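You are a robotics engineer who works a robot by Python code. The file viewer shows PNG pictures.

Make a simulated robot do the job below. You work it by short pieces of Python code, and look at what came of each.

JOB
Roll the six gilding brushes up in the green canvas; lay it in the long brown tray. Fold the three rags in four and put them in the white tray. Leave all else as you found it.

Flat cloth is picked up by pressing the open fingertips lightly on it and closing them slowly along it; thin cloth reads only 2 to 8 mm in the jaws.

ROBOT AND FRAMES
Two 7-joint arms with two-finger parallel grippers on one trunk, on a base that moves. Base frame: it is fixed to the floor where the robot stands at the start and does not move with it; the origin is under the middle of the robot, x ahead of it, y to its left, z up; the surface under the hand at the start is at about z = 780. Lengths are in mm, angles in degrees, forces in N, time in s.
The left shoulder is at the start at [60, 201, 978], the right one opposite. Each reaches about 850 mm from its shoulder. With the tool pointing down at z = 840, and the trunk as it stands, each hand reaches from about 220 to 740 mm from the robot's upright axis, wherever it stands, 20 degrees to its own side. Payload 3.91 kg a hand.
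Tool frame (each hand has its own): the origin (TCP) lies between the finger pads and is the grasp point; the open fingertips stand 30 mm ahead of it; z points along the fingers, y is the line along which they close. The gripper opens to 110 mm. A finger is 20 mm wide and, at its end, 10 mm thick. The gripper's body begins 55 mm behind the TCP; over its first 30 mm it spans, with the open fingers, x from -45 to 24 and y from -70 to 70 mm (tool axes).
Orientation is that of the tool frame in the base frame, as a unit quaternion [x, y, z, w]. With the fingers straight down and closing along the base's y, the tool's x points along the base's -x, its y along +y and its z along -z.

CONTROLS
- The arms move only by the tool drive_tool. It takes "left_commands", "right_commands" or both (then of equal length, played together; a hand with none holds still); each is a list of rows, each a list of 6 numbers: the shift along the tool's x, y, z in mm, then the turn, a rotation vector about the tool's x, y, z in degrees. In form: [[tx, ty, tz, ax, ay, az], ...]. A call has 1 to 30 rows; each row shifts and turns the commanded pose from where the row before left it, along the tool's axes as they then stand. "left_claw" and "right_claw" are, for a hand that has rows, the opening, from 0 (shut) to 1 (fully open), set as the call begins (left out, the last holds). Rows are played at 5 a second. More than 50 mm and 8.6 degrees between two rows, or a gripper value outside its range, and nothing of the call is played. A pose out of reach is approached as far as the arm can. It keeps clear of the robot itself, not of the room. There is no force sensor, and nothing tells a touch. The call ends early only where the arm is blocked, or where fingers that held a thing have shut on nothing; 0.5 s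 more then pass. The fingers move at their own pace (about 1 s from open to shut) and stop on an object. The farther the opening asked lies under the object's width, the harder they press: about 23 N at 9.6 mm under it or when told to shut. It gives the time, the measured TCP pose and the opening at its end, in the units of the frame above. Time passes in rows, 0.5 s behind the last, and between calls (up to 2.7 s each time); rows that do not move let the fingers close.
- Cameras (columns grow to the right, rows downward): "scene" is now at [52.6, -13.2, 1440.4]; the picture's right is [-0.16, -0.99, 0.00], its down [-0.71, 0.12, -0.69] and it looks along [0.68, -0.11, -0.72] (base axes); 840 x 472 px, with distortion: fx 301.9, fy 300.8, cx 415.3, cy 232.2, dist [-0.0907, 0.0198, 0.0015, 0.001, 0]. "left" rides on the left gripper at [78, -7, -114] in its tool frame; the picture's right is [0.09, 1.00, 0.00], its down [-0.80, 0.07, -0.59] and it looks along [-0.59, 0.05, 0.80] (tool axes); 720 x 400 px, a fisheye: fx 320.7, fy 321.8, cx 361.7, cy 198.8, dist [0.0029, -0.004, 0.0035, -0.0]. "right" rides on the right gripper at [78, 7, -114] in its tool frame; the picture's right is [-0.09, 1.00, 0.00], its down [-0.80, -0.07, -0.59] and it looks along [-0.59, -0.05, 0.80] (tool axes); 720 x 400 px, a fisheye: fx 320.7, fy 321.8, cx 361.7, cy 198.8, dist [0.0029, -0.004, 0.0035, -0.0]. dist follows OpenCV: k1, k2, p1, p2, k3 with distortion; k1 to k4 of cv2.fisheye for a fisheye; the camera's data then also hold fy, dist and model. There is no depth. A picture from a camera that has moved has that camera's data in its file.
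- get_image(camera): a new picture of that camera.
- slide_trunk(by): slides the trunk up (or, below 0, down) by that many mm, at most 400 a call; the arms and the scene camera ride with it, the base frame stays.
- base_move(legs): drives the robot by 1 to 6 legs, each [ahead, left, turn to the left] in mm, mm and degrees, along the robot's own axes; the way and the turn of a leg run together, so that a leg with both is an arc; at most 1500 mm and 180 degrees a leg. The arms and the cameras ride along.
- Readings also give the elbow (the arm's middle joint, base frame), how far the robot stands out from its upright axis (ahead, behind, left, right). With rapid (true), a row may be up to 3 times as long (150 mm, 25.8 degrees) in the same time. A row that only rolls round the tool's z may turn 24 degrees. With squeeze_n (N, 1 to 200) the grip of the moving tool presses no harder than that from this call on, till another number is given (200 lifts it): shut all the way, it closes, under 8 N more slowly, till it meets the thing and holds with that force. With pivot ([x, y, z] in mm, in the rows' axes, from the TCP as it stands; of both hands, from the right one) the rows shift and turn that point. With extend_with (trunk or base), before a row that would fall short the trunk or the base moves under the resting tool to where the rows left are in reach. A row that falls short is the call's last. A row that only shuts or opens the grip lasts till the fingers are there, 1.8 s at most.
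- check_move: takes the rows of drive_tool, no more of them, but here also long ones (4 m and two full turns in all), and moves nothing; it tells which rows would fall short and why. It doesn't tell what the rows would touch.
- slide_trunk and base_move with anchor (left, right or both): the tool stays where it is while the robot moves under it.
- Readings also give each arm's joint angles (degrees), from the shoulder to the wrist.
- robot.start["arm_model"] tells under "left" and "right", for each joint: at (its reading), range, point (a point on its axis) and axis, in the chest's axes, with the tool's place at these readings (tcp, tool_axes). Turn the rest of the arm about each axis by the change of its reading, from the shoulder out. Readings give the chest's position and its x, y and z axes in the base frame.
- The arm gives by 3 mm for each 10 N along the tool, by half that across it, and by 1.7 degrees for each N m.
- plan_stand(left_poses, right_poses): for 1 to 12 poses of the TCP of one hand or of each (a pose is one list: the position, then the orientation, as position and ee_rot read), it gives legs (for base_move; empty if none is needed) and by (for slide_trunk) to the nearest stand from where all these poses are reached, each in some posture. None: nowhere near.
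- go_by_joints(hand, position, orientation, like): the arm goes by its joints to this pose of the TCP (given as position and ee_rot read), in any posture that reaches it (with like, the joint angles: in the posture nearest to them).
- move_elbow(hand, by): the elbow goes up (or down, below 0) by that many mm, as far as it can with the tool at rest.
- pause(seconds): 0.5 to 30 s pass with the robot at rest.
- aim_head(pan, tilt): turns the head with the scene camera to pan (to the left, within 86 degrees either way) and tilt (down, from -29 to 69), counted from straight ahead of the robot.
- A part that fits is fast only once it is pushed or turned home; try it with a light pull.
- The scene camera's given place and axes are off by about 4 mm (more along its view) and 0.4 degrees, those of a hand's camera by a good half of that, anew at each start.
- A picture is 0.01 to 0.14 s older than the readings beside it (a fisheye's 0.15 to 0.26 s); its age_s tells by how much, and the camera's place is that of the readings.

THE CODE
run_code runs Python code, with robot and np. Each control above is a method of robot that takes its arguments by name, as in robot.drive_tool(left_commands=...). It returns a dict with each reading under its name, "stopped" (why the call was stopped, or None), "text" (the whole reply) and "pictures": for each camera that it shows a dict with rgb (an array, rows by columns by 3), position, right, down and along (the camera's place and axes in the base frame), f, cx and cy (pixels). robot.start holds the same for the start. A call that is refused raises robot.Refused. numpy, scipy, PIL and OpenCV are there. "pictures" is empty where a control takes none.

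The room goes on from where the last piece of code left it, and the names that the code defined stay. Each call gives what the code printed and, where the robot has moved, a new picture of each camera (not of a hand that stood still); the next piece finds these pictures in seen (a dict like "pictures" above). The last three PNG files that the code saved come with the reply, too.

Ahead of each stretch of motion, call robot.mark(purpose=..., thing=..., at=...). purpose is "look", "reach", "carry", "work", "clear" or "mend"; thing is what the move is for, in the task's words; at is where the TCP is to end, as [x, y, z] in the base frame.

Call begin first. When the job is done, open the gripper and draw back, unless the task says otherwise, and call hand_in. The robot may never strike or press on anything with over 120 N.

Request:
begin()

```text
The code runs in /workdir/runs/start0.
t: 0.0
left_position: [423.7, 137.6, 949.8]
left_ee_rot: [0.0, 1.0, 0.0, -0.001]
left_gripper_width: 110.0
left_joint angles: [-20.4, 20.9, -2.4, 102.3, -20.1, 64.7, 28.0]
left_elbow: [173.0, 270.0, 1289.0]
right_position: [417.3, -156.1, 965.3]
right_ee_rot: [0.001, 1.0, 0.001, 0.0]
right_gripper_width: 110.0
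right_joint angles: [-14.9, 17.5, 2.6, 102.5, -21.6, 67.6, 27.1]
right_elbow: [158.0, -287.0, 1289.0]
trunk travel left (down, up): [-422.0, 168.0]
robot x, y, heading: [-2.9, -0.6, 0.1]
stands out: [480.0, 290.0, 340.0, 360.0]
chest position: [1.6, -0.1, 977.4]
chest axes: [[1.0, 0.0, -0.0016], [0.0, 1.0, 0.0001], [0.0016, -0.0001, 1.0]]
head pan, tilt: [-9.3, 46.1]
at 0 s; pictures: scene, right, left
```

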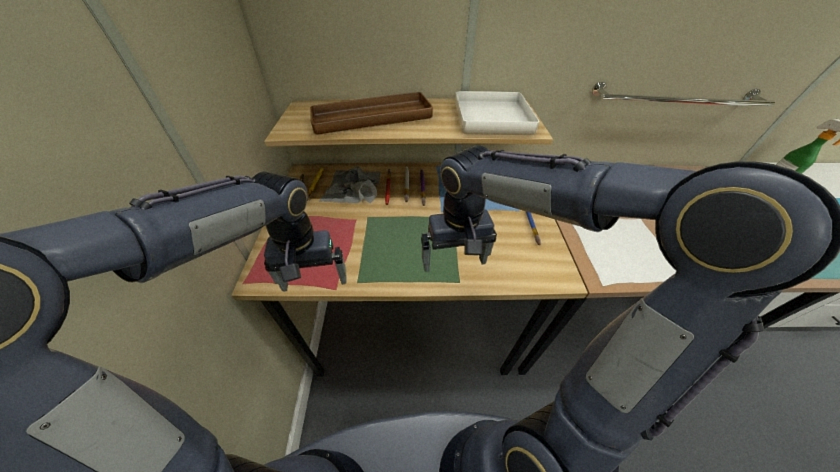

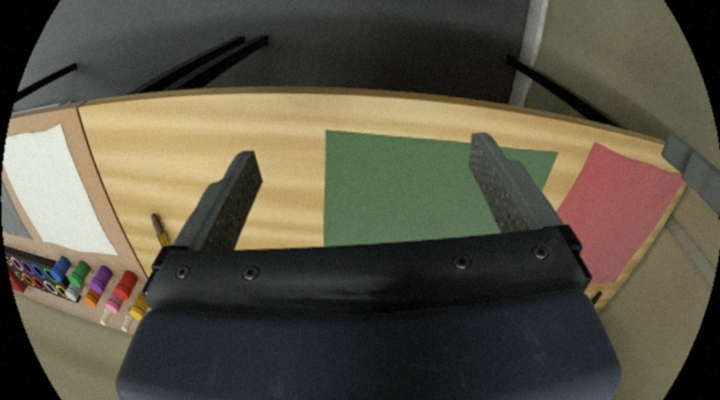

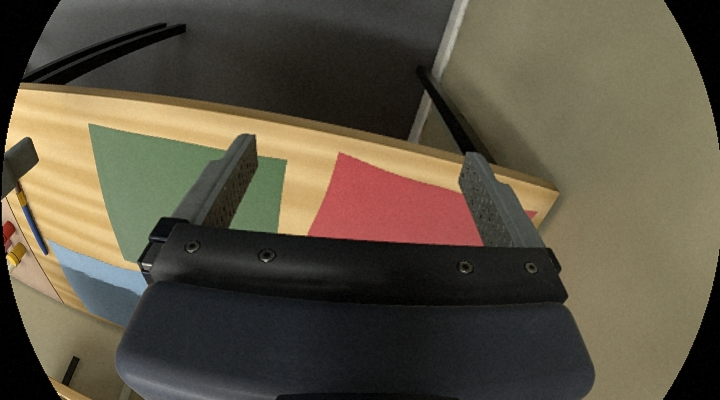

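```python
import numpy as np, cv2
from PIL import Image
print(robot.start.keys())
for k,v in robot.start.items():
    if k not in('pictures','text'): print(k, v)
p=robot.start['pictures']['scene']
print({k:v for k,v in p.items() if k!='rgb'})
im=p['rgb']
Image.fromarray(im[70:320,220:620]).resize((1600,1000),Image.LANCZOS).save('a.png')
Image.fromarray(im[70:320,500:840]).resize((1360,1000),Image.LANCZOS).save('b.png')
```

```text
dict_keys(['stopped', 'text', 't', 'left_position', 'left_ee_rot', 'left_gripper_width', 'left_joint angles', 'left_elbow', 'right_position', 'right_ee_rot', 'right_gripper_width', 'right_joint angles', 'right_elbow', 'trunk travel left (down, up)', 'robot x, y, heading', 'stands out', 'chest position', 'chest axes', 'head pan, tilt', 'pictures', 'arm_model'])
stopped None
t 0.0
left_position [423.7, 137.6, 949.8]
left_ee_rot [0.0, 1.0, 0.0, -0.001]
left_gripper_width 110.0
left_joint angles [-20.4, 20.9, -2.4, 102.3, -20.1, 64.7, 28.0]
left_elbow [173.0, 270.0, 1289.0]
right_position [417.3, -156.1, 965.3]
right_ee_rot [0.001, 1.0, 0.001, 0.0]
right_gripper_width 110.0
right_joint angles [-14.9, 17.5, 2.6, 102.5, -21.6, 67.6, 27.1]
right_elbow [158.0, -287.0, 1289.0]
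trunk travel left (down, up) [-422.0, 168.0]
robot x, y, heading [-2.9, -0.6, 0.1]
stands out [480.0, 290.0, 340.0, 360.0]
chest position [1.6, -0.1, 977.4]
chest axes [[1.0, 0.0, -0.0016], [0.0, 1.0, 0.0001], [0.0016, -0.0001, 1.0]]
head pan, tilt [-9.3, 46.1]
arm_model {'left': {'at': [-20.42, 20.87, -2.45, 102.25, -20.13, 64.74, 27.96], 'range': [[-129.0, 129.0], [-84.0, 118.0], [-147.0, 147.0], [2.0, 152.0], [-164.0, 164.0], [-115.0, 115.0], [-172.0, 172.0]], 'point': [[58.6, 146.3, -150.9], [58.4, 201.5, 0.3], [92.1, 222.1, 93.7], [170.7, 270.3, 311.6], [250.5, 227.9, 269.2], [420.1, 137.8, 179.0], [420.3, 137.8, 109.0]], 'axis': [[-0.0015, 0.343, 0.9394], [0.3495, 0.8803, -0.3208], [-0.3323, -0.2037, -0.9209], [0.3117, 0.8978, -0.3111], [-0.7994, 0.4248, 0.4249], [0.4695, 0.883, 0.0005], [-0.0021, 0.0005, 1.0]], 'slides': [False, False, False, False, False, False, False], 'tcp': [420.5, 137.7, -26.0], 'tool_axes': [[-1.0, 0.0007, -0.0021], [0.0007, 1.0, -0.0005], [0.0021, -0.0005, -1.0]]}, 'right': {'at': [-14.89, 17.48, 2.61, 102.55, -21.57, 67.61, 27.13], 'range': [[-129.0, 129.0], [-84.0, 118.0], [-147.0, 147.0], [2.0, 152.0], [-164.0, 164.0], [-115.0, 115.0], [-172.0, 172.0]], 'point': [[58.6, -146.2, -150.9], [58.4, -201.3, 0.3], [87.7, -227.1, 93.9], [156.0, -287.4, 312.3], [238.4, -245.4, 274.6], [413.4, -156.1, 194.5], [413.6, -156.1, 124.5]], 'axis': [[0.0015, 0.3428, -0.9394], [-0.2576, 0.9078, 0.3309], [0.2888, -0.2545, 0.923], [-0.2993, 0.8917, 0.3395], [0.825, 0.4206, -0.3775], [-0.4546, 0.8907, -0.001], [0.0036, 0.0008, -1.0]], 'slides': [False, False, False, False, False, False, False], 'tcp': [414.1, -156.0, -10.5], 'tool_axes': [[-1.0, 0.0015, -0.0036], [0.0015, 1.0, 0.0008], [0.0036, 0.0008, -1.0]]}}
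{'position': array([  52.6,  -13.2, 1440.4]), 'right': array([-1.617e-01, -9.868e-01,  2.000e-04]), 'down': array([-0.7125,  0.1166, -0.6919]), 'along': array([ 0.6828, -0.112 , -0.722 ]), 'f': 301.9, 'cx': 415.3, 'cy': 232.2, 'fy': 300.8, 'dist': array([-0.0907,  0.0198,  0.0015,  0.001 ,  0.    ]), 'model': 'radial', 'age_s': 0.023}
at 0 s; pictures: a.png, b.png
```

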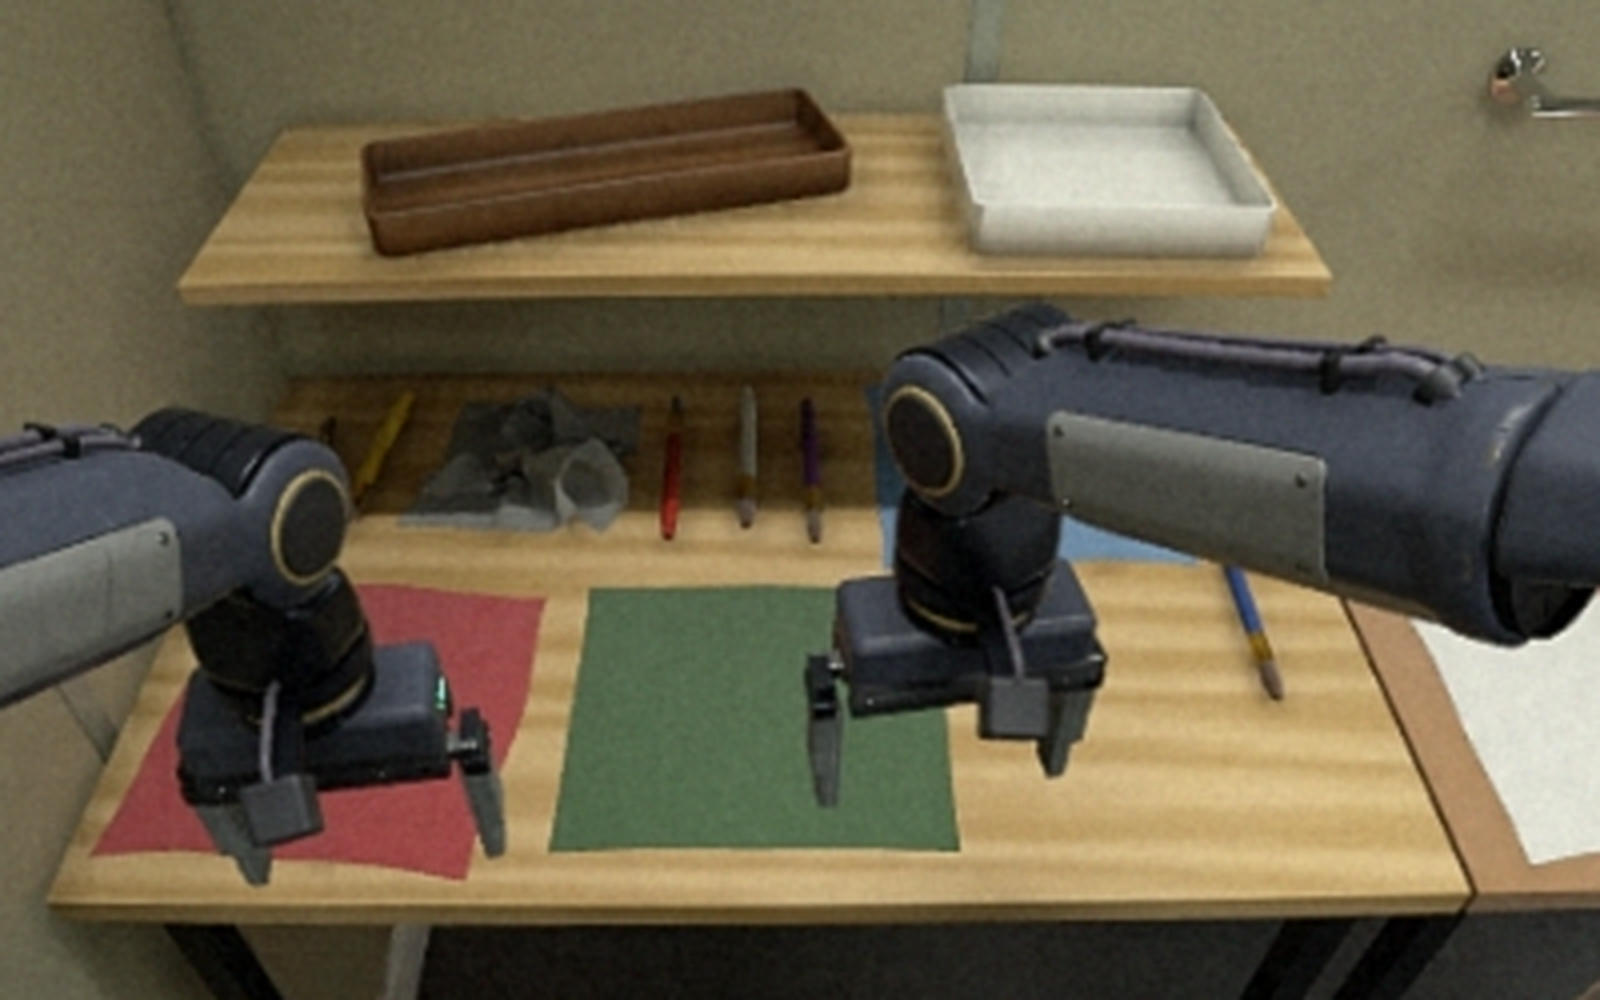

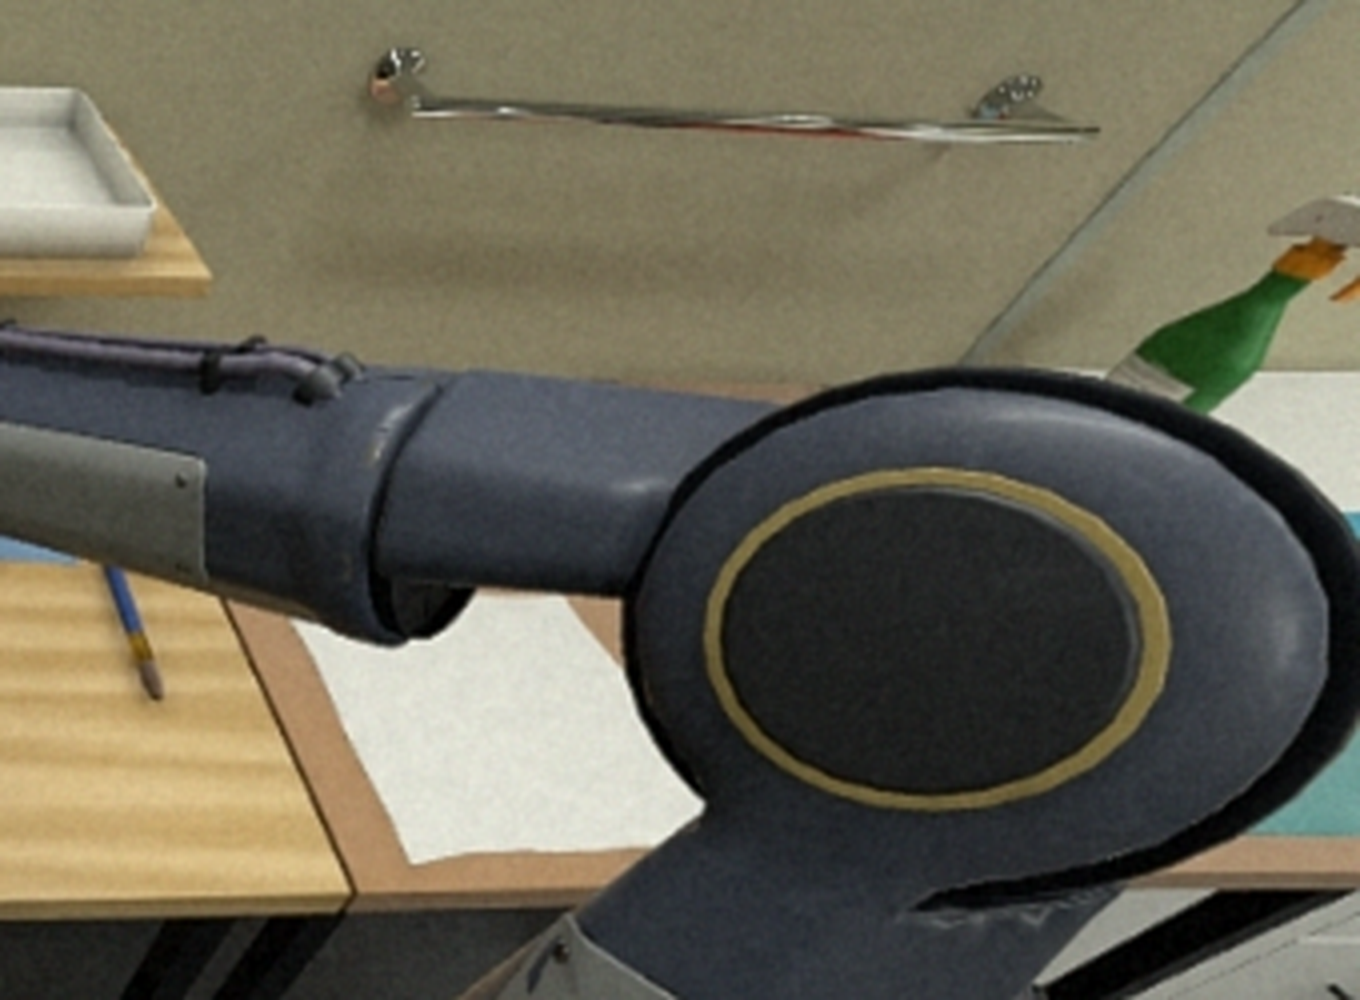

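```python
from scipy.spatial.transform import Rotation as Rot
from PIL import ImageDraw
def camR(p): 
    R=np.array([p['right'],p['down'],p['along']],float).T
    u,s,vt=np.linalg.svd(R); return u@vt
def proj(p,P):
    P=np.asarray(P,float).reshape(-1,3)
    c=(P-np.array(p['position']))@camR(p)
    d=np.array(p['dist']);
    if p['model']=='radial':
        z=np.where(c[:,2]>1e-3,c[:,2],np.nan)
        x=c[:,0]/z;y=c[:,1]/z;r2=x*x+y*y
        k=1+d[0]*r2+d[1]*r2**2+d[4]*r2**3
        xd=x*k+2*d[2]*x*y+d[3]*(r2+2*x*x); yd=y*k+d[2]*(r2+2*y*y)+2*d[3]*x*y
    else:
        r=np.hypot(c[:,0],c[:,1]); th=np.arctan2(r,c[:,2])
        td=th*(1+d[0]*th**2+d[1]*th**4+d[2]*th**6+d[3]*th**8)
        xd=td*c[:,0]/np.maximum(r,1e-9); yd=td*c[:,1]/np.maximum(r,1e-9)
    return np.stack([p['f']*xd+p['cx'],p['fy']*yd+p['cy']],1)
def ray(p,uv):
    uv=np.asarray(uv,float).reshape(-1,2)
    xd=(uv[:,0]-p['cx'])/p['f'];yd=(uv[:,1]-p['cy'])/p['fy'];d=np.array(p['dist'])
    if p['model']=='radial':
        x,y=xd.copy(),yd.copy()
        for i in range(50):
            r2=x*x+y*y;k=1+d[0]*r2+d[1]*r2**2+d[4]*r2**3
            x=(xd-2*d[2]*x*y-d[3]*(r2+2*x*x))/k; y=(yd-d[2]*(r2+2*y*y)-2*d[3]*x*y)/k
        c=np.stack([x,y,np.ones_like(x)],1)
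    else:
        td=np.hypot(xd,yd);th=td.copy()
        for i in range(30): th=td/(1+d[0]*th**2+d[1]*th**4+d[2]*th**6+d[3]*th**8)
        c=np.stack([np.sin(th)*xd/np.maximum(td,1e-9),np.sin(th)*yd/np.maximum(td,1e-9),np.cos(th)],1)
    v=c@camR(p).T
    return v/np.linalg.norm(v,axis=1,keepdims=True)
def hit(p,uv,z=780):
    v=ray(p,uv);o=np.array(p['position'],float)
    return o+v*((z-o[2])/v[:,2])[:,None]
def tri(obs):
    A=np.zeros((3,3));b=np.zeros(3)
    for p,uv in obs:
        v=ray(p,uv)[0];M=np.eye(3)-np.outer(v,v);A+=M;b+=M@np.array(p['position'])
    X=np.linalg.solve(A,b)
    return X,[np.round(proj(p,X)[0]-uv,1) for p,uv in obs]
def top(p,x0,x1,y0,y1,z=780,s=2,grid=50,fn=None,gain=1,pts=None):
    xs=np.arange(x1,x0,-1/s);ys=np.arange(y1,y0,-1/s)
    X,Y=np.meshgrid(xs,ys,indexing='ij')
    uv=np.nan_to_num(proj(p,np.stack([X.ravel(),Y.ravel(),np.full(X.size,z)],1)),nan=-10).reshape(X.shape+(2,)).astype(np.float32)
    o=cv2.remap(p['rgb'],uv[...,0],uv[...,1],cv2.INTER_CUBIC)
    if gain!=1: o=(255*(o/255.)**(1/gain)).astype(np.uint8)
    I=Image.fromarray(o)
    if grid:
        D=ImageDraw.Draw(I)
        for x in np.arange(np.ceil(x0/grid)*grid,x1,grid):
            D.text((2,(x1-x)*s),str(int(x)),fill=(255,255,0))
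            for y in np.arange(np.ceil(y0/grid)*grid,y1,grid):
                u,v=(y1-y)*s,(x1-x)*s
                D.line([u-3,v,u+3,v],fill=(0,255,255));D.line([u,v-3,u,v+3],fill=(0,255,255))
        for y in np.arange(np.ceil(y0/grid)*grid,y1,grid): D.text(((y1-y)*s,2),str(int(y)),fill=(255,255,0))
    if pts is not None:
        D=ImageDraw.Draw(I)
        for q in pts:
            u,v=(y1-q[1])*s,(x1-q[0])*s; D.ellipse([u-3,v-3,u+3,v+3],outline=(255,0,255))
    if fn: I.save(fn)
    return I
def crop(p,u0,u1,v0,v1,s=4,fn='c.png',gain=1):
    o=p['rgb'][v0:v1,u0:u1]
    if gain!=1: o=(255*(o/255.)**(1/gain)).astype(np.uint8)
    I=Image.fromarray(o).resize((int((u1-u0)*s),int((v1-v0)*s)),Image.BICUBIC)
    if fn: I.save(fn)
    return I
S0=robot.start['pictures']
top(S0['scene'],280,950,-1000,500,s=1.1,fn='a.png',gain=1.2)
top(S0['right'],280,950,-1000,500,s=1.1,fn='b.png')
top(S0['left'],280,950,-1000,500,s=1.1,fn='c.png')
```

```text
at 0 s; pictures: a.png, b.png, c.png
```

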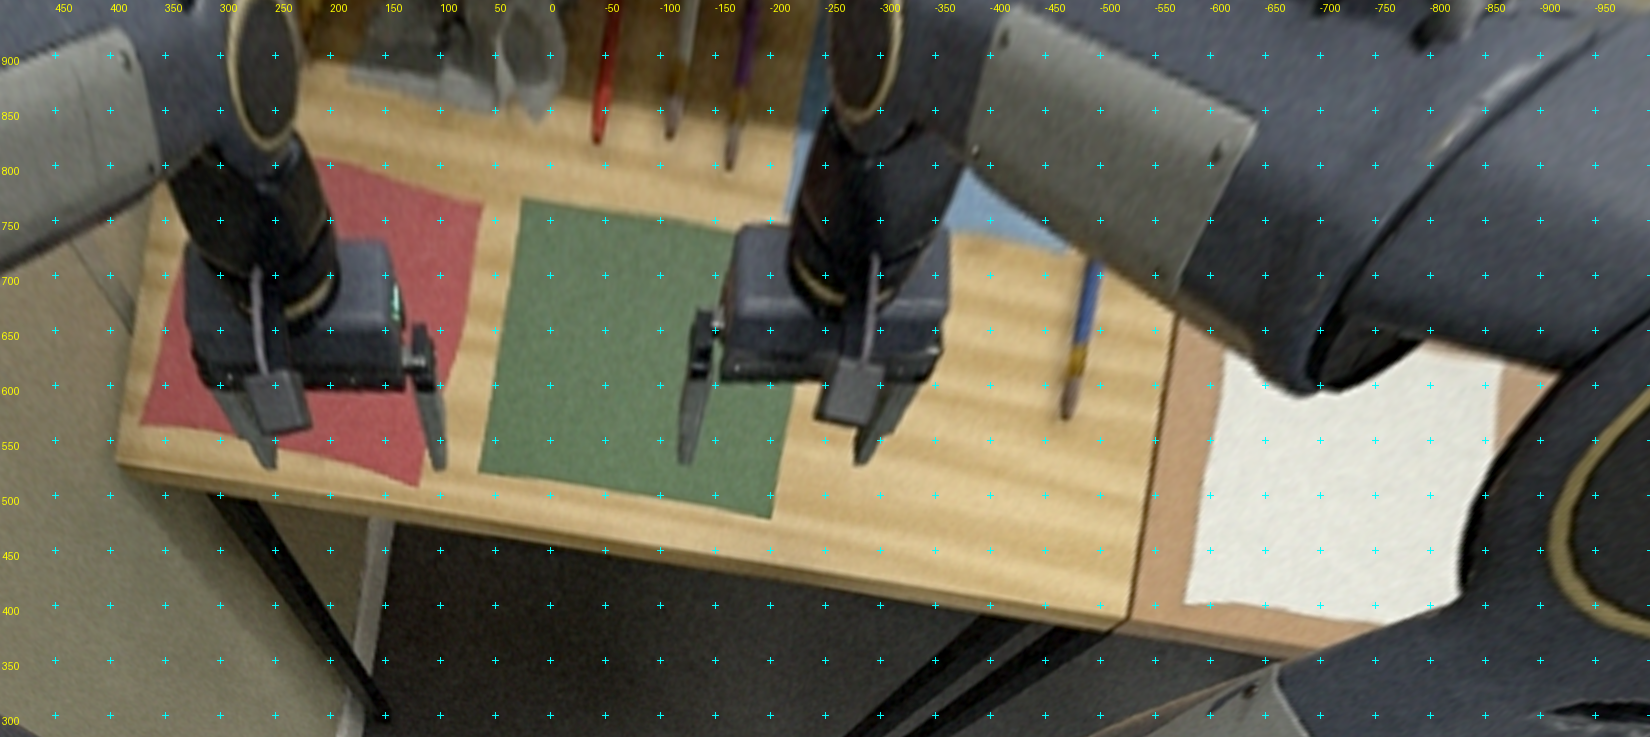

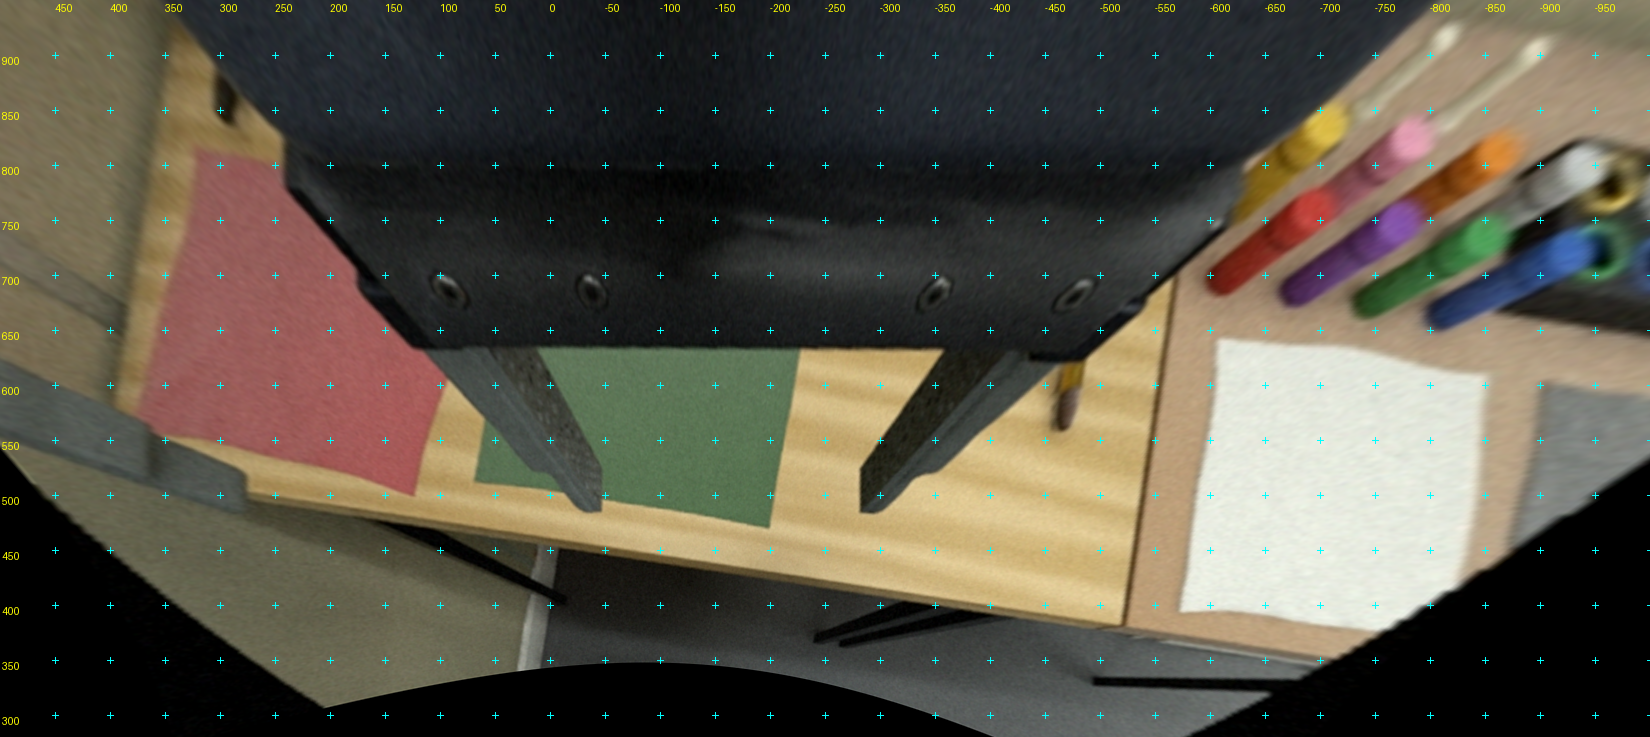

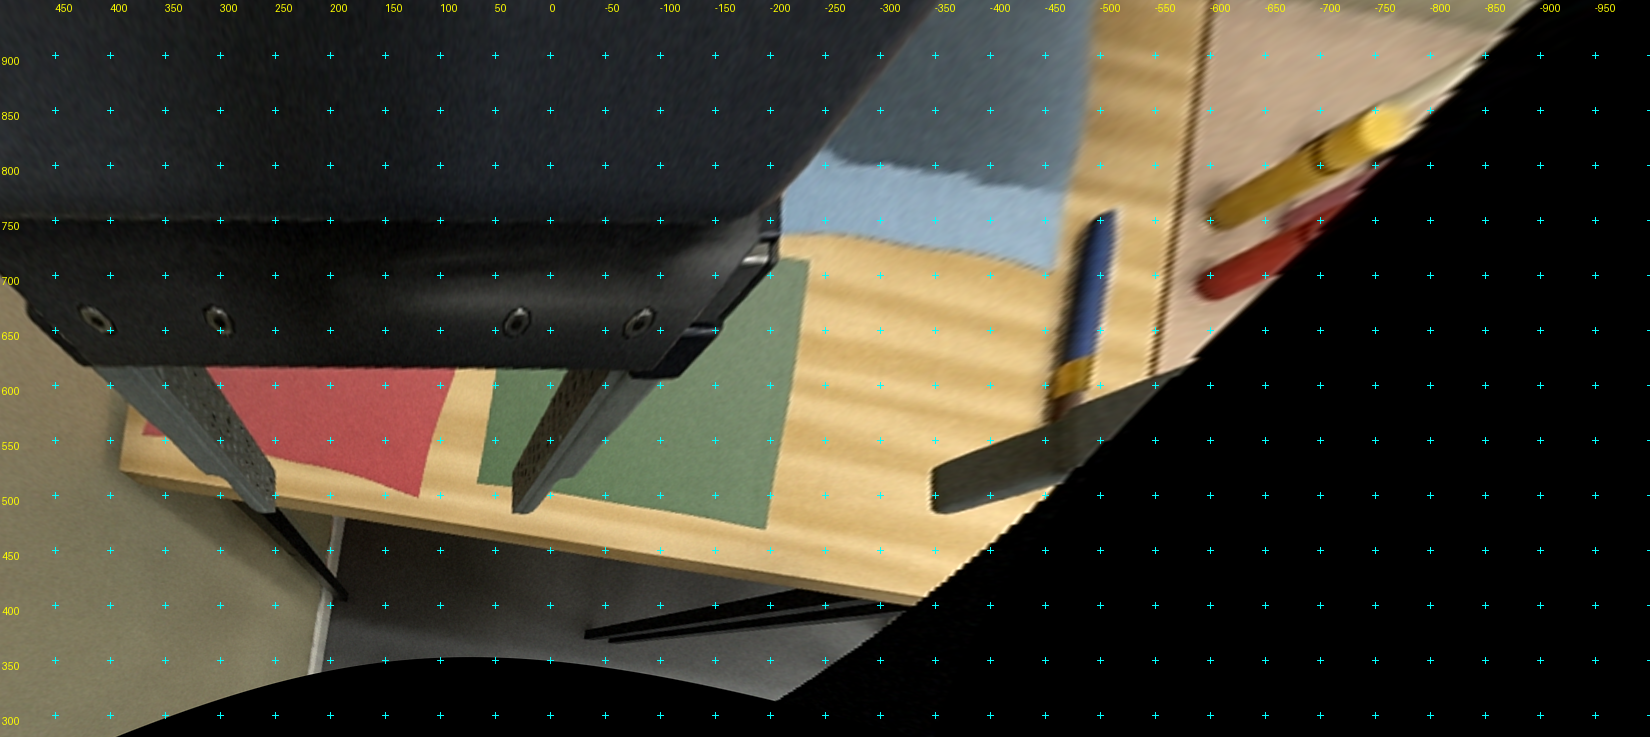

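```python
robot.mark(purpose="look",thing="the three rags and the six gilding brushes",at=[417,-156,965])
r=robot.aim_head(pan=-50,tilt=40)
print(r['text'])
S1=robot.get_image(camera='scene')['pictures']['scene']
crop(S1,0,840,0,472,2,'a.png')
top(S0['scene'],700,1120,-400,450,s=2,fn='b.png',gain=1.6)
```

```text
t: 1.5
left_position: [423.7, 137.6, 950.2]
left_ee_rot: [0.0, 1.0, 0.0, -0.001]
left_gripper_width: 110.0
left_joint angles: [-20.4, 20.9, -2.4, 102.2, -20.1, 64.9, 27.9]
left_elbow: [173.0, 270.0, 1289.0]
right_position: [417.3, -156.0, 965.6]
right_ee_rot: [0.001, 1.0, 0.001, 0.0]
right_gripper_width: 110.0
right_joint angles: [-14.9, 17.5, 2.6, 102.5, -21.5, 67.7, 27.1]
right_elbow: [158.0, -287.0, 1289.0]
trunk travel left (down, up): [-422.0, 168.0]
robot x, y, heading: [-2.9, -0.6, 0.1]
stands out: [480.0, 290.0, 340.0, 360.0]
chest position: [1.6, -0.1, 977.4]
chest axes: [[1.0, 0.0, -0.0016], [0.0, 1.0, 0.0001], [0.0016, -0.0001, 1.0]]
head pan, tilt: [-50.1, 39.9]
at 1 s; pictures: scene, a.png, b.png
```

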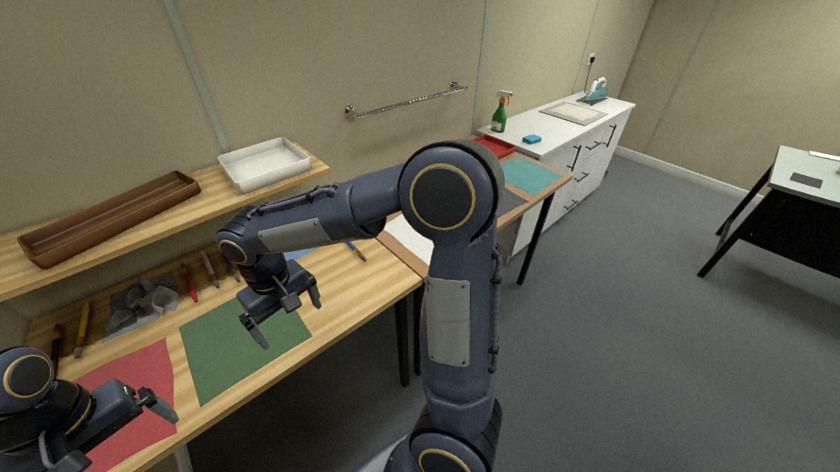

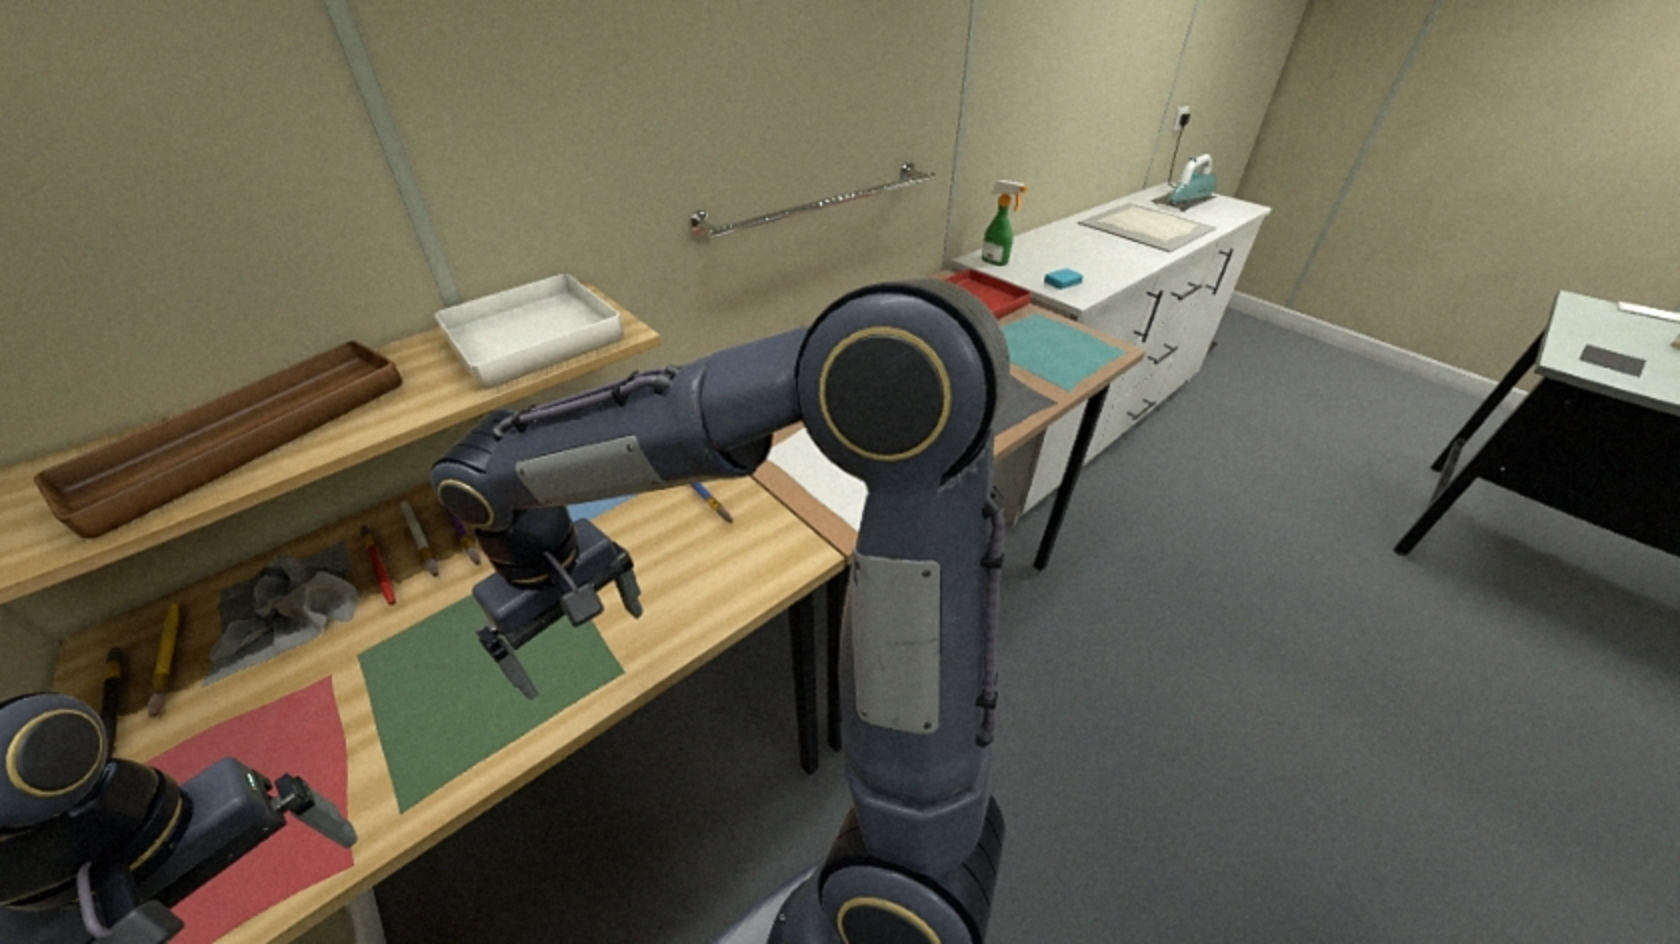

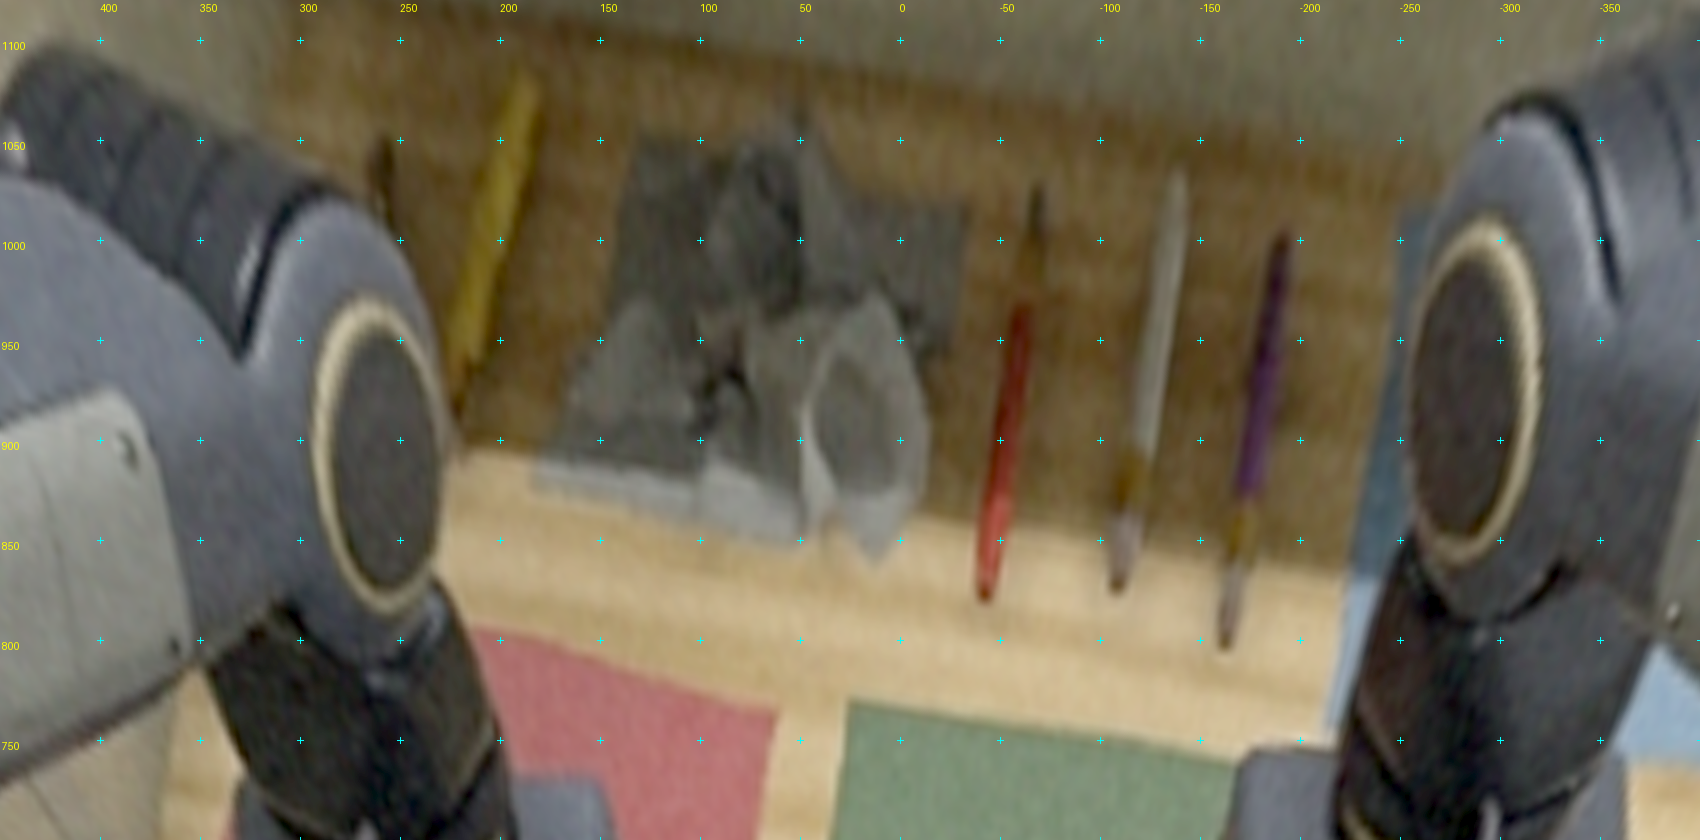

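```python
sc=S0['scene'];L=S0['left'];Rr=S0['right']
# canvas near-left, near-right corners, red rag near-right corner
def sub(p,uv):
    g=cv2.cvtColor(p['rgb'],cv2.COLOR_RGB2GRAY)
    c=np.array([[uv]],np.float32)
    cv2.cornerSubPix(g,c,(4,4),(-1,-1),(3,40,0.01)); return c[0,0].astype(float)
for nm,o in dict(cNL=[(sc,(357.5,282)),(L,(287,160)),(Rr,(557,152)),(S1,(200,405))],cNR=[(sc,(459.5,282)),(L,(89,123)),(Rr,(326,130)),(S1,(312,336))],rNR=[(sc,(336,289.5)),(L,(339,152)),(Rr,(595,142)),(S1,(176,432))]).items():
    o=[(p,sub(p,uv)) for p,uv in o]
    print(nm,tri(o),[np.round(hit(p,uv)[0],1) for p,uv in o])
e=hit(sc,[(232,295.5),(586.5,292.5),(292,164),(430,163.5)]);print(e)
d=e[0]-e[1];ang=np.degrees(np.arctan2(d[1],d[0]))-90;print(ang)
A=np.radians(ang);U=np.array([np.cos(A),np.sin(A),0]);V=np.array([-np.sin(A),np.cos(A),0])
print(e@U,e@V)
for z in (1000,1020,1040,1060,1080):
    q=hit(sc,[(264.5,142),(552,138.5),(291,102),(450,98.5)],z);print(z,np.round(q@U),np.round(q@V))
print(tri([(sc,(552,138.5)),(S1,(329.5,168.5))]))
print(S1['position'],sc['position'])
```

```text
cNL (array([512.0999694 ,  65.05340406, 785.67665989]), [array([0.5, 1.3]), array([-3.3,  3.4]), array([-1. ,  1.7]), array([-1.9,  2.7])]) [array([520.5,  66.9, 780. ]), array([511.2,  67.4, 780. ]), array([513.1,  70.2, 780. ]), array([518.7,  61.1, 780. ])]
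cNR (array([ 473.63054156, -201.01112865,  779.16436611]), [array([0.7, 1.5]), array([-1.5,  3.5]), array([-1.5,  3.2]), array([-0.6,  2.3])]) [array([ 477.9, -200.3,  780. ]), array([ 468.6, -195.1,  780. ]), array([ 469.8, -198.9,  780. ]), array([ 477.4, -205.7,  780. ])]
rNR (array([497.58048542, 117.34256149, 787.40149221]), [array([0.9, 1.3]), array([-3.3,  2.9]), array([-0.3,  2. ]), array([-2.3,  2.9])]) [array([507.1, 121.2, 780. ]), array([498.1, 120.1, 780. ]), array([498.8, 123.7, 780. ]), array([504.9, 114.1, 780. ])]
[[ 528.95402274  392.41473376  780.        ]
 [ 389.8491987  -520.89406045  780.        ]
 [1129.344299    307.77356333  780.        ]
 [1036.22059266 -232.62445203  780.        ]]
-8.660086443148302
[ 463.83668745  463.83668745 1070.12653062 1059.43343102] [ 467.58657895 -456.25491484  474.31247129  -73.94631552]
1000 [ 854.  863. 1146. 1153.] [ 434. -424.  439. -144.]
1020 [ 818.  826. 1096. 1104.] [ 414. -405.  419. -138.]
1040 [ 782.  789. 1047. 1054.] [ 394. -386.  399. -131.]
1060 [ 745.  752.  997. 1004.] [ 374. -367.  378. -125.]
1080 [709. 716. 948. 954.] [ 354. -348.  358. -119.]
(array([ 778.38214699, -542.21499625, 1003.35624501]), [array([-0. ,  0.9]), array([-0.4, -0.7])])
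[  27.6  -66.  1449.5] [  52.6  -13.2 1440.4]
at 1 s; pictures: none, as the robot has not moved
```

```python
ZT=780.
W=np.array([U,V,[0,0,1.]]).T   # table frame -> base
def T2B(q): return W@np.asarray(q,float)
def B2T(P): return np.asarray(P,float)@W
def tcam(p):
    q=dict(p)
    for k in('position','right','down','along'): q[k]=B2T(p[k])
    return q
print('skirting',B2T(hit(sc,[(326,310),(297,451)],0)))
print('base front',[np.round(hit(sc,[(430,413)],z)[0]) for z in(200,300,400)])
crop(sc,220,400,260,472,5,'a.png',1.5)
crop(L,380,720,0,260,4,'b.png',1.3)
top(tcam(S1),440,1120,-500,560,s=1.5,fn='c.png',gain=1.4)
AM=robot.start['arm_model']
def fk(h,q,full=False):
    m=AM[h];R=np.eye(3);t=np.zeros(3);pts=[];axs=[]
    for i in range(7):
        a=np.array(m['axis'][i]);a=a/np.linalg.norm(a);p=np.array(m['point'][i])
        pts.append(R@p+t);axs.append(R@a)
        Ri=Rot.from_rotvec(a*np.radians(q[i]-m['at'][i])).as_matrix()
        t=R@(p-Ri@p)+t;R=R@Ri
    P=R@np.array(m['tcp'])+t;Rt=R@np.array(m['tool_axes']).T
    return (P,Rt,np.array(pts),np.array(axs)) if full else (P,Rt)
print(fk('left',AM['left']['at']))
```

```text
skirting [[860.98672153 464.01057676   0.        ]
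 [215.79823254 470.49165562   0.        ]]
base front [array([ 304., -109.,  200.]), array([ 284., -101.,  300.]), array([264., -94., 400.])]
(array([420.5, 137.7, -26. ]), array([[-1.0e+00,  7.0e-04,  2.1e-03],
       [ 7.0e-04,  1.0e+00, -5.0e-04],
       [-2.1e-03, -5.0e-04, -1.0e+00]]))
at 1 s; pictures: a.png, b.png, c.png
```

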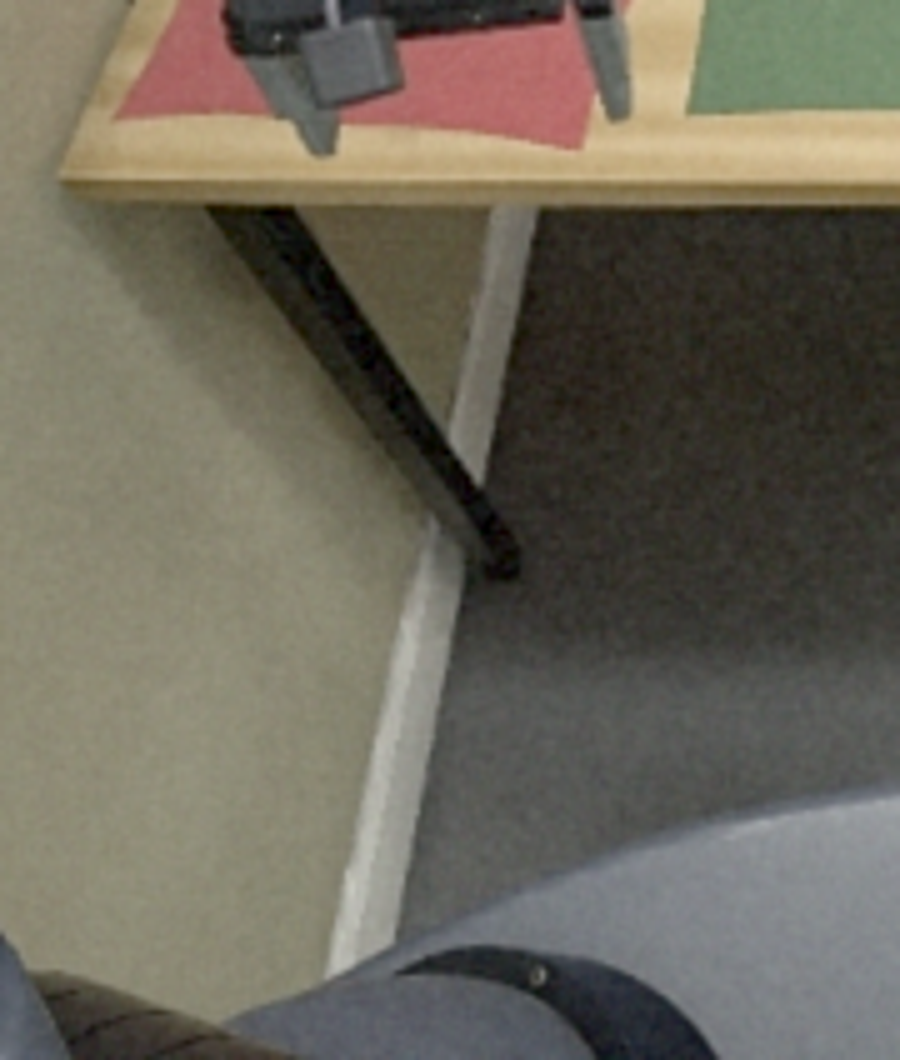

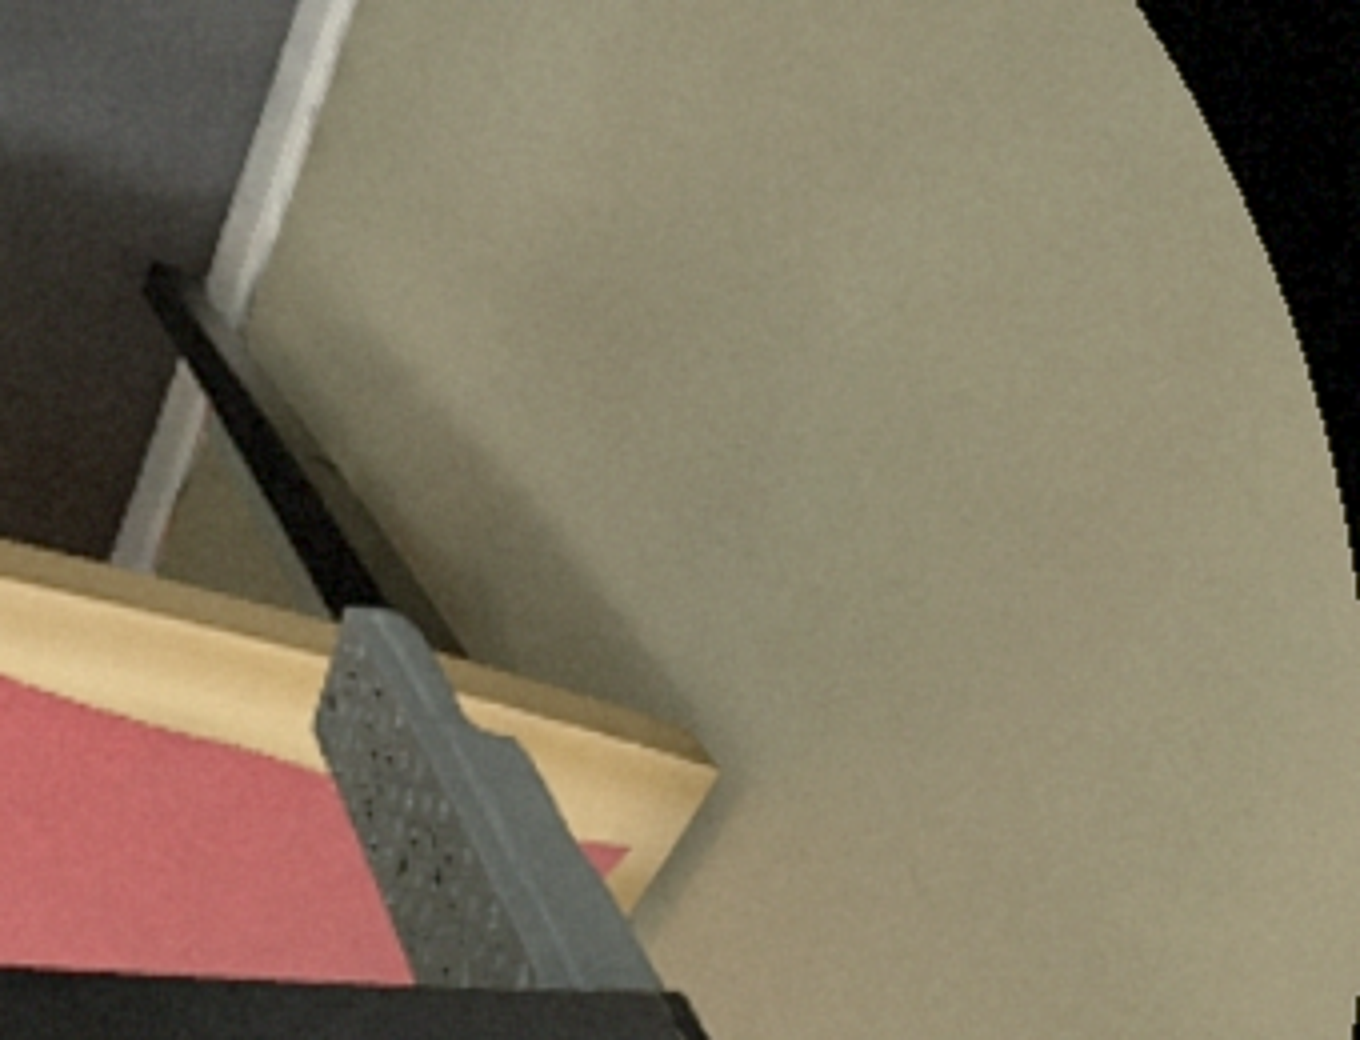

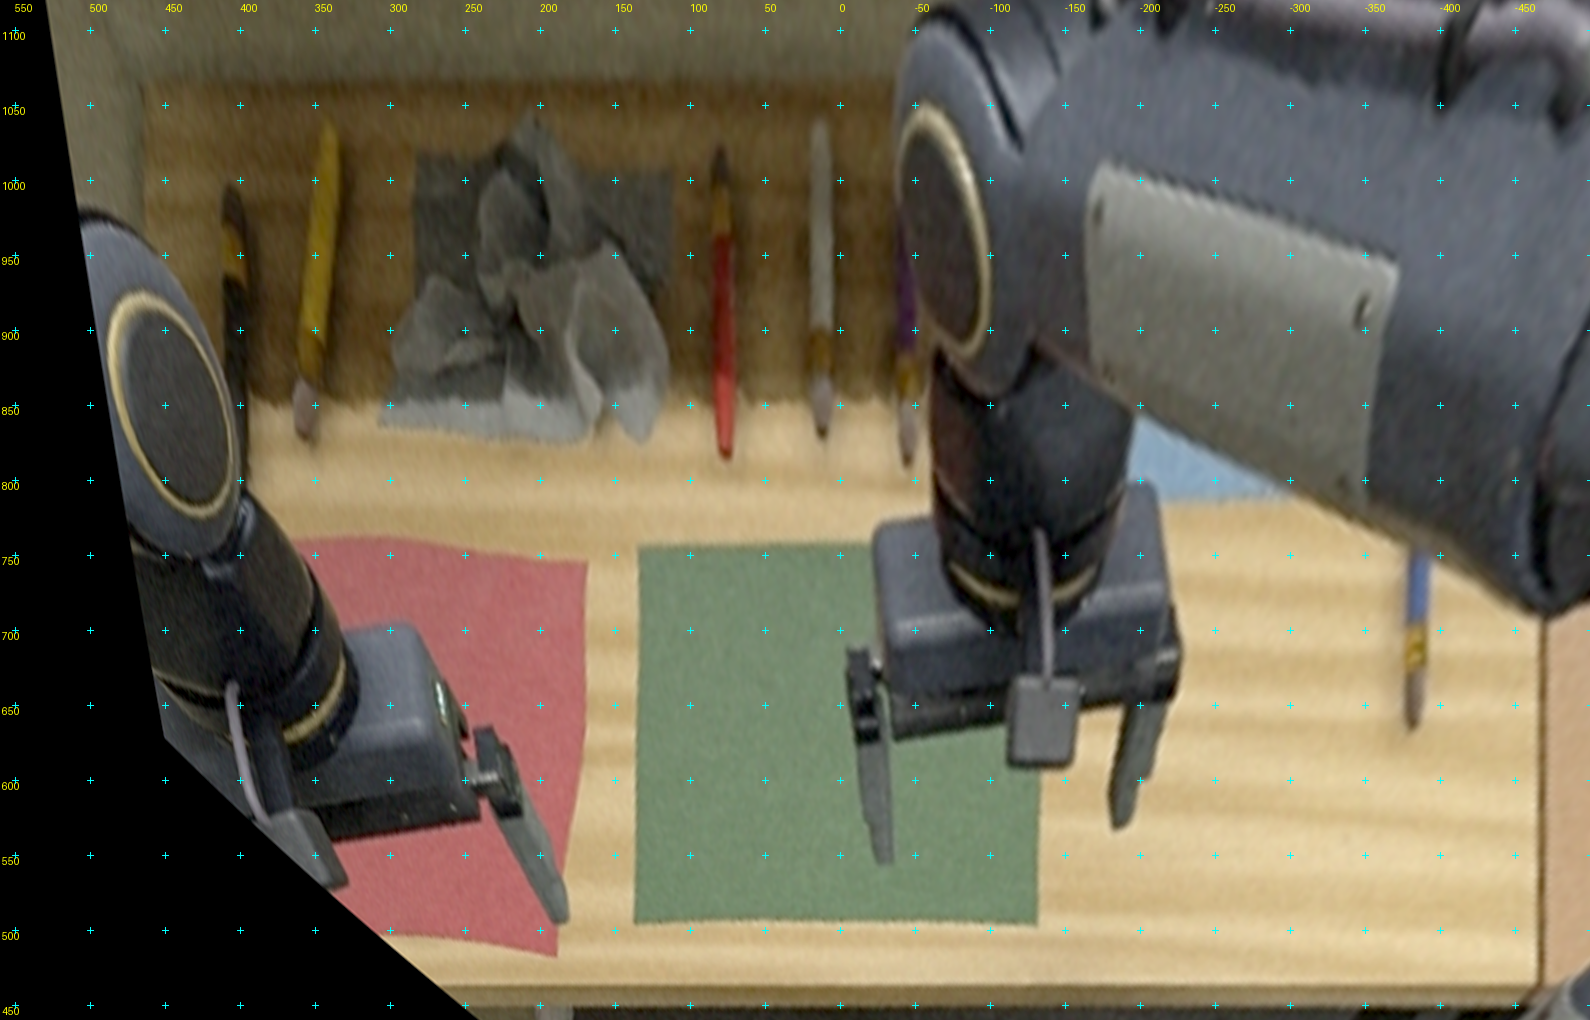

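```python
from scipy.spatial.transform import Slerp
from scipy.interpolate import PchipInterpolator
R0=np.array([[-1,0,0],[0,1,0],[0,0,-1.]])
def Rx(a): return Rot.from_euler('x',a,degrees=True).as_matrix()
def Ry(a): return Rot.from_euler('y',a,degrees=True).as_matrix()
def Rz(a): return Rot.from_euler('z',a,degrees=True).as_matrix()
def ori(yaw=0,tilt=0,lean=0,roll=0):
    # tilt>0: fingers point ahead (after yaw); lean>0: fingers point to the left; roll: about the upright before tilting
    return Rz(yaw)@Rx(lean)@Ry(-tilt)@Rz(roll)@R0
ST={'r':robot.start}
def meas(h,r=None):
    r=r or ST['r']
    return B2T(r[h+'_position']), W.T@Rot.from_quat(r[h+'_ee_rot']).as_matrix()
CMD={}
def sync(*hs):
    for h in hs or('left','right'): CMD[h]=meas(h)
def show(r=None):
    r=r or ST['r']
    for h in('left','right'):
        p,R=meas(h,r)
        e=np.round(p-CMD[h][0],1) if h in CMD else None
        ea=np.round(np.degrees(Rot.from_matrix(R@CMD[h][1].T).as_rotvec()),1) if h in CMD else None
        print(h,np.round(p-[0,0,ZT],1),'err',e,ea,'w',r[h+'_gripper_width'],'q',r[h+'_joint angles'],'elb',np.round(B2T(r[h+'_elbow'])))
    print('t',r['t'],'stopped',r['stopped'],'chest',np.round(B2T(r['chest position'])),r['robot x, y, heading'],r['stands out'])
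def pic(c='scene'): return tcam(robot.get_image(camera=c)['pictures'][c])
def mark(purpose,thing,q): robot.mark(purpose=purpose,thing=thing,at=[float(x) for x in np.round(T2B(np.array(q,float)+[0,0,ZT]))])
robot.mark(purpose="reach",thing="the gilding brushes",at=[540,-240,965])
r=robot.base_move(legs=[[132,-9,-8.75]]);ST['r']=r
r=robot.aim_head(pan=0,tilt=48);ST['r']=r
sync();show()
P=pic();top(P,440,1120,-520,560,s=1.5,fn='a.png',gain=1.3)
```

```text
left [557.1 137.6 170.1] err [0. 0. 0.] [0. 0. 0.] w 110.0 q [-20.4, 20.9, -2.4, 102.2, -20.1, 64.9, 27.9] elb [ 307.  270. 1289.]
right [ 550.3 -156.   185.6] err [0. 0. 0.] [0. 0. 0.] w 110.0 q [-14.9, 17.5, 2.6, 102.5, -21.5, 67.7, 27.1] elb [ 291. -288. 1289.]
t 4.7 stopped None chest [135.   1. 977.] [133.6, -20.8, -8.7] [480.0, 290.0, 340.0, 360.0]
at 5 s; pictures: scene, right, left, a.png
```

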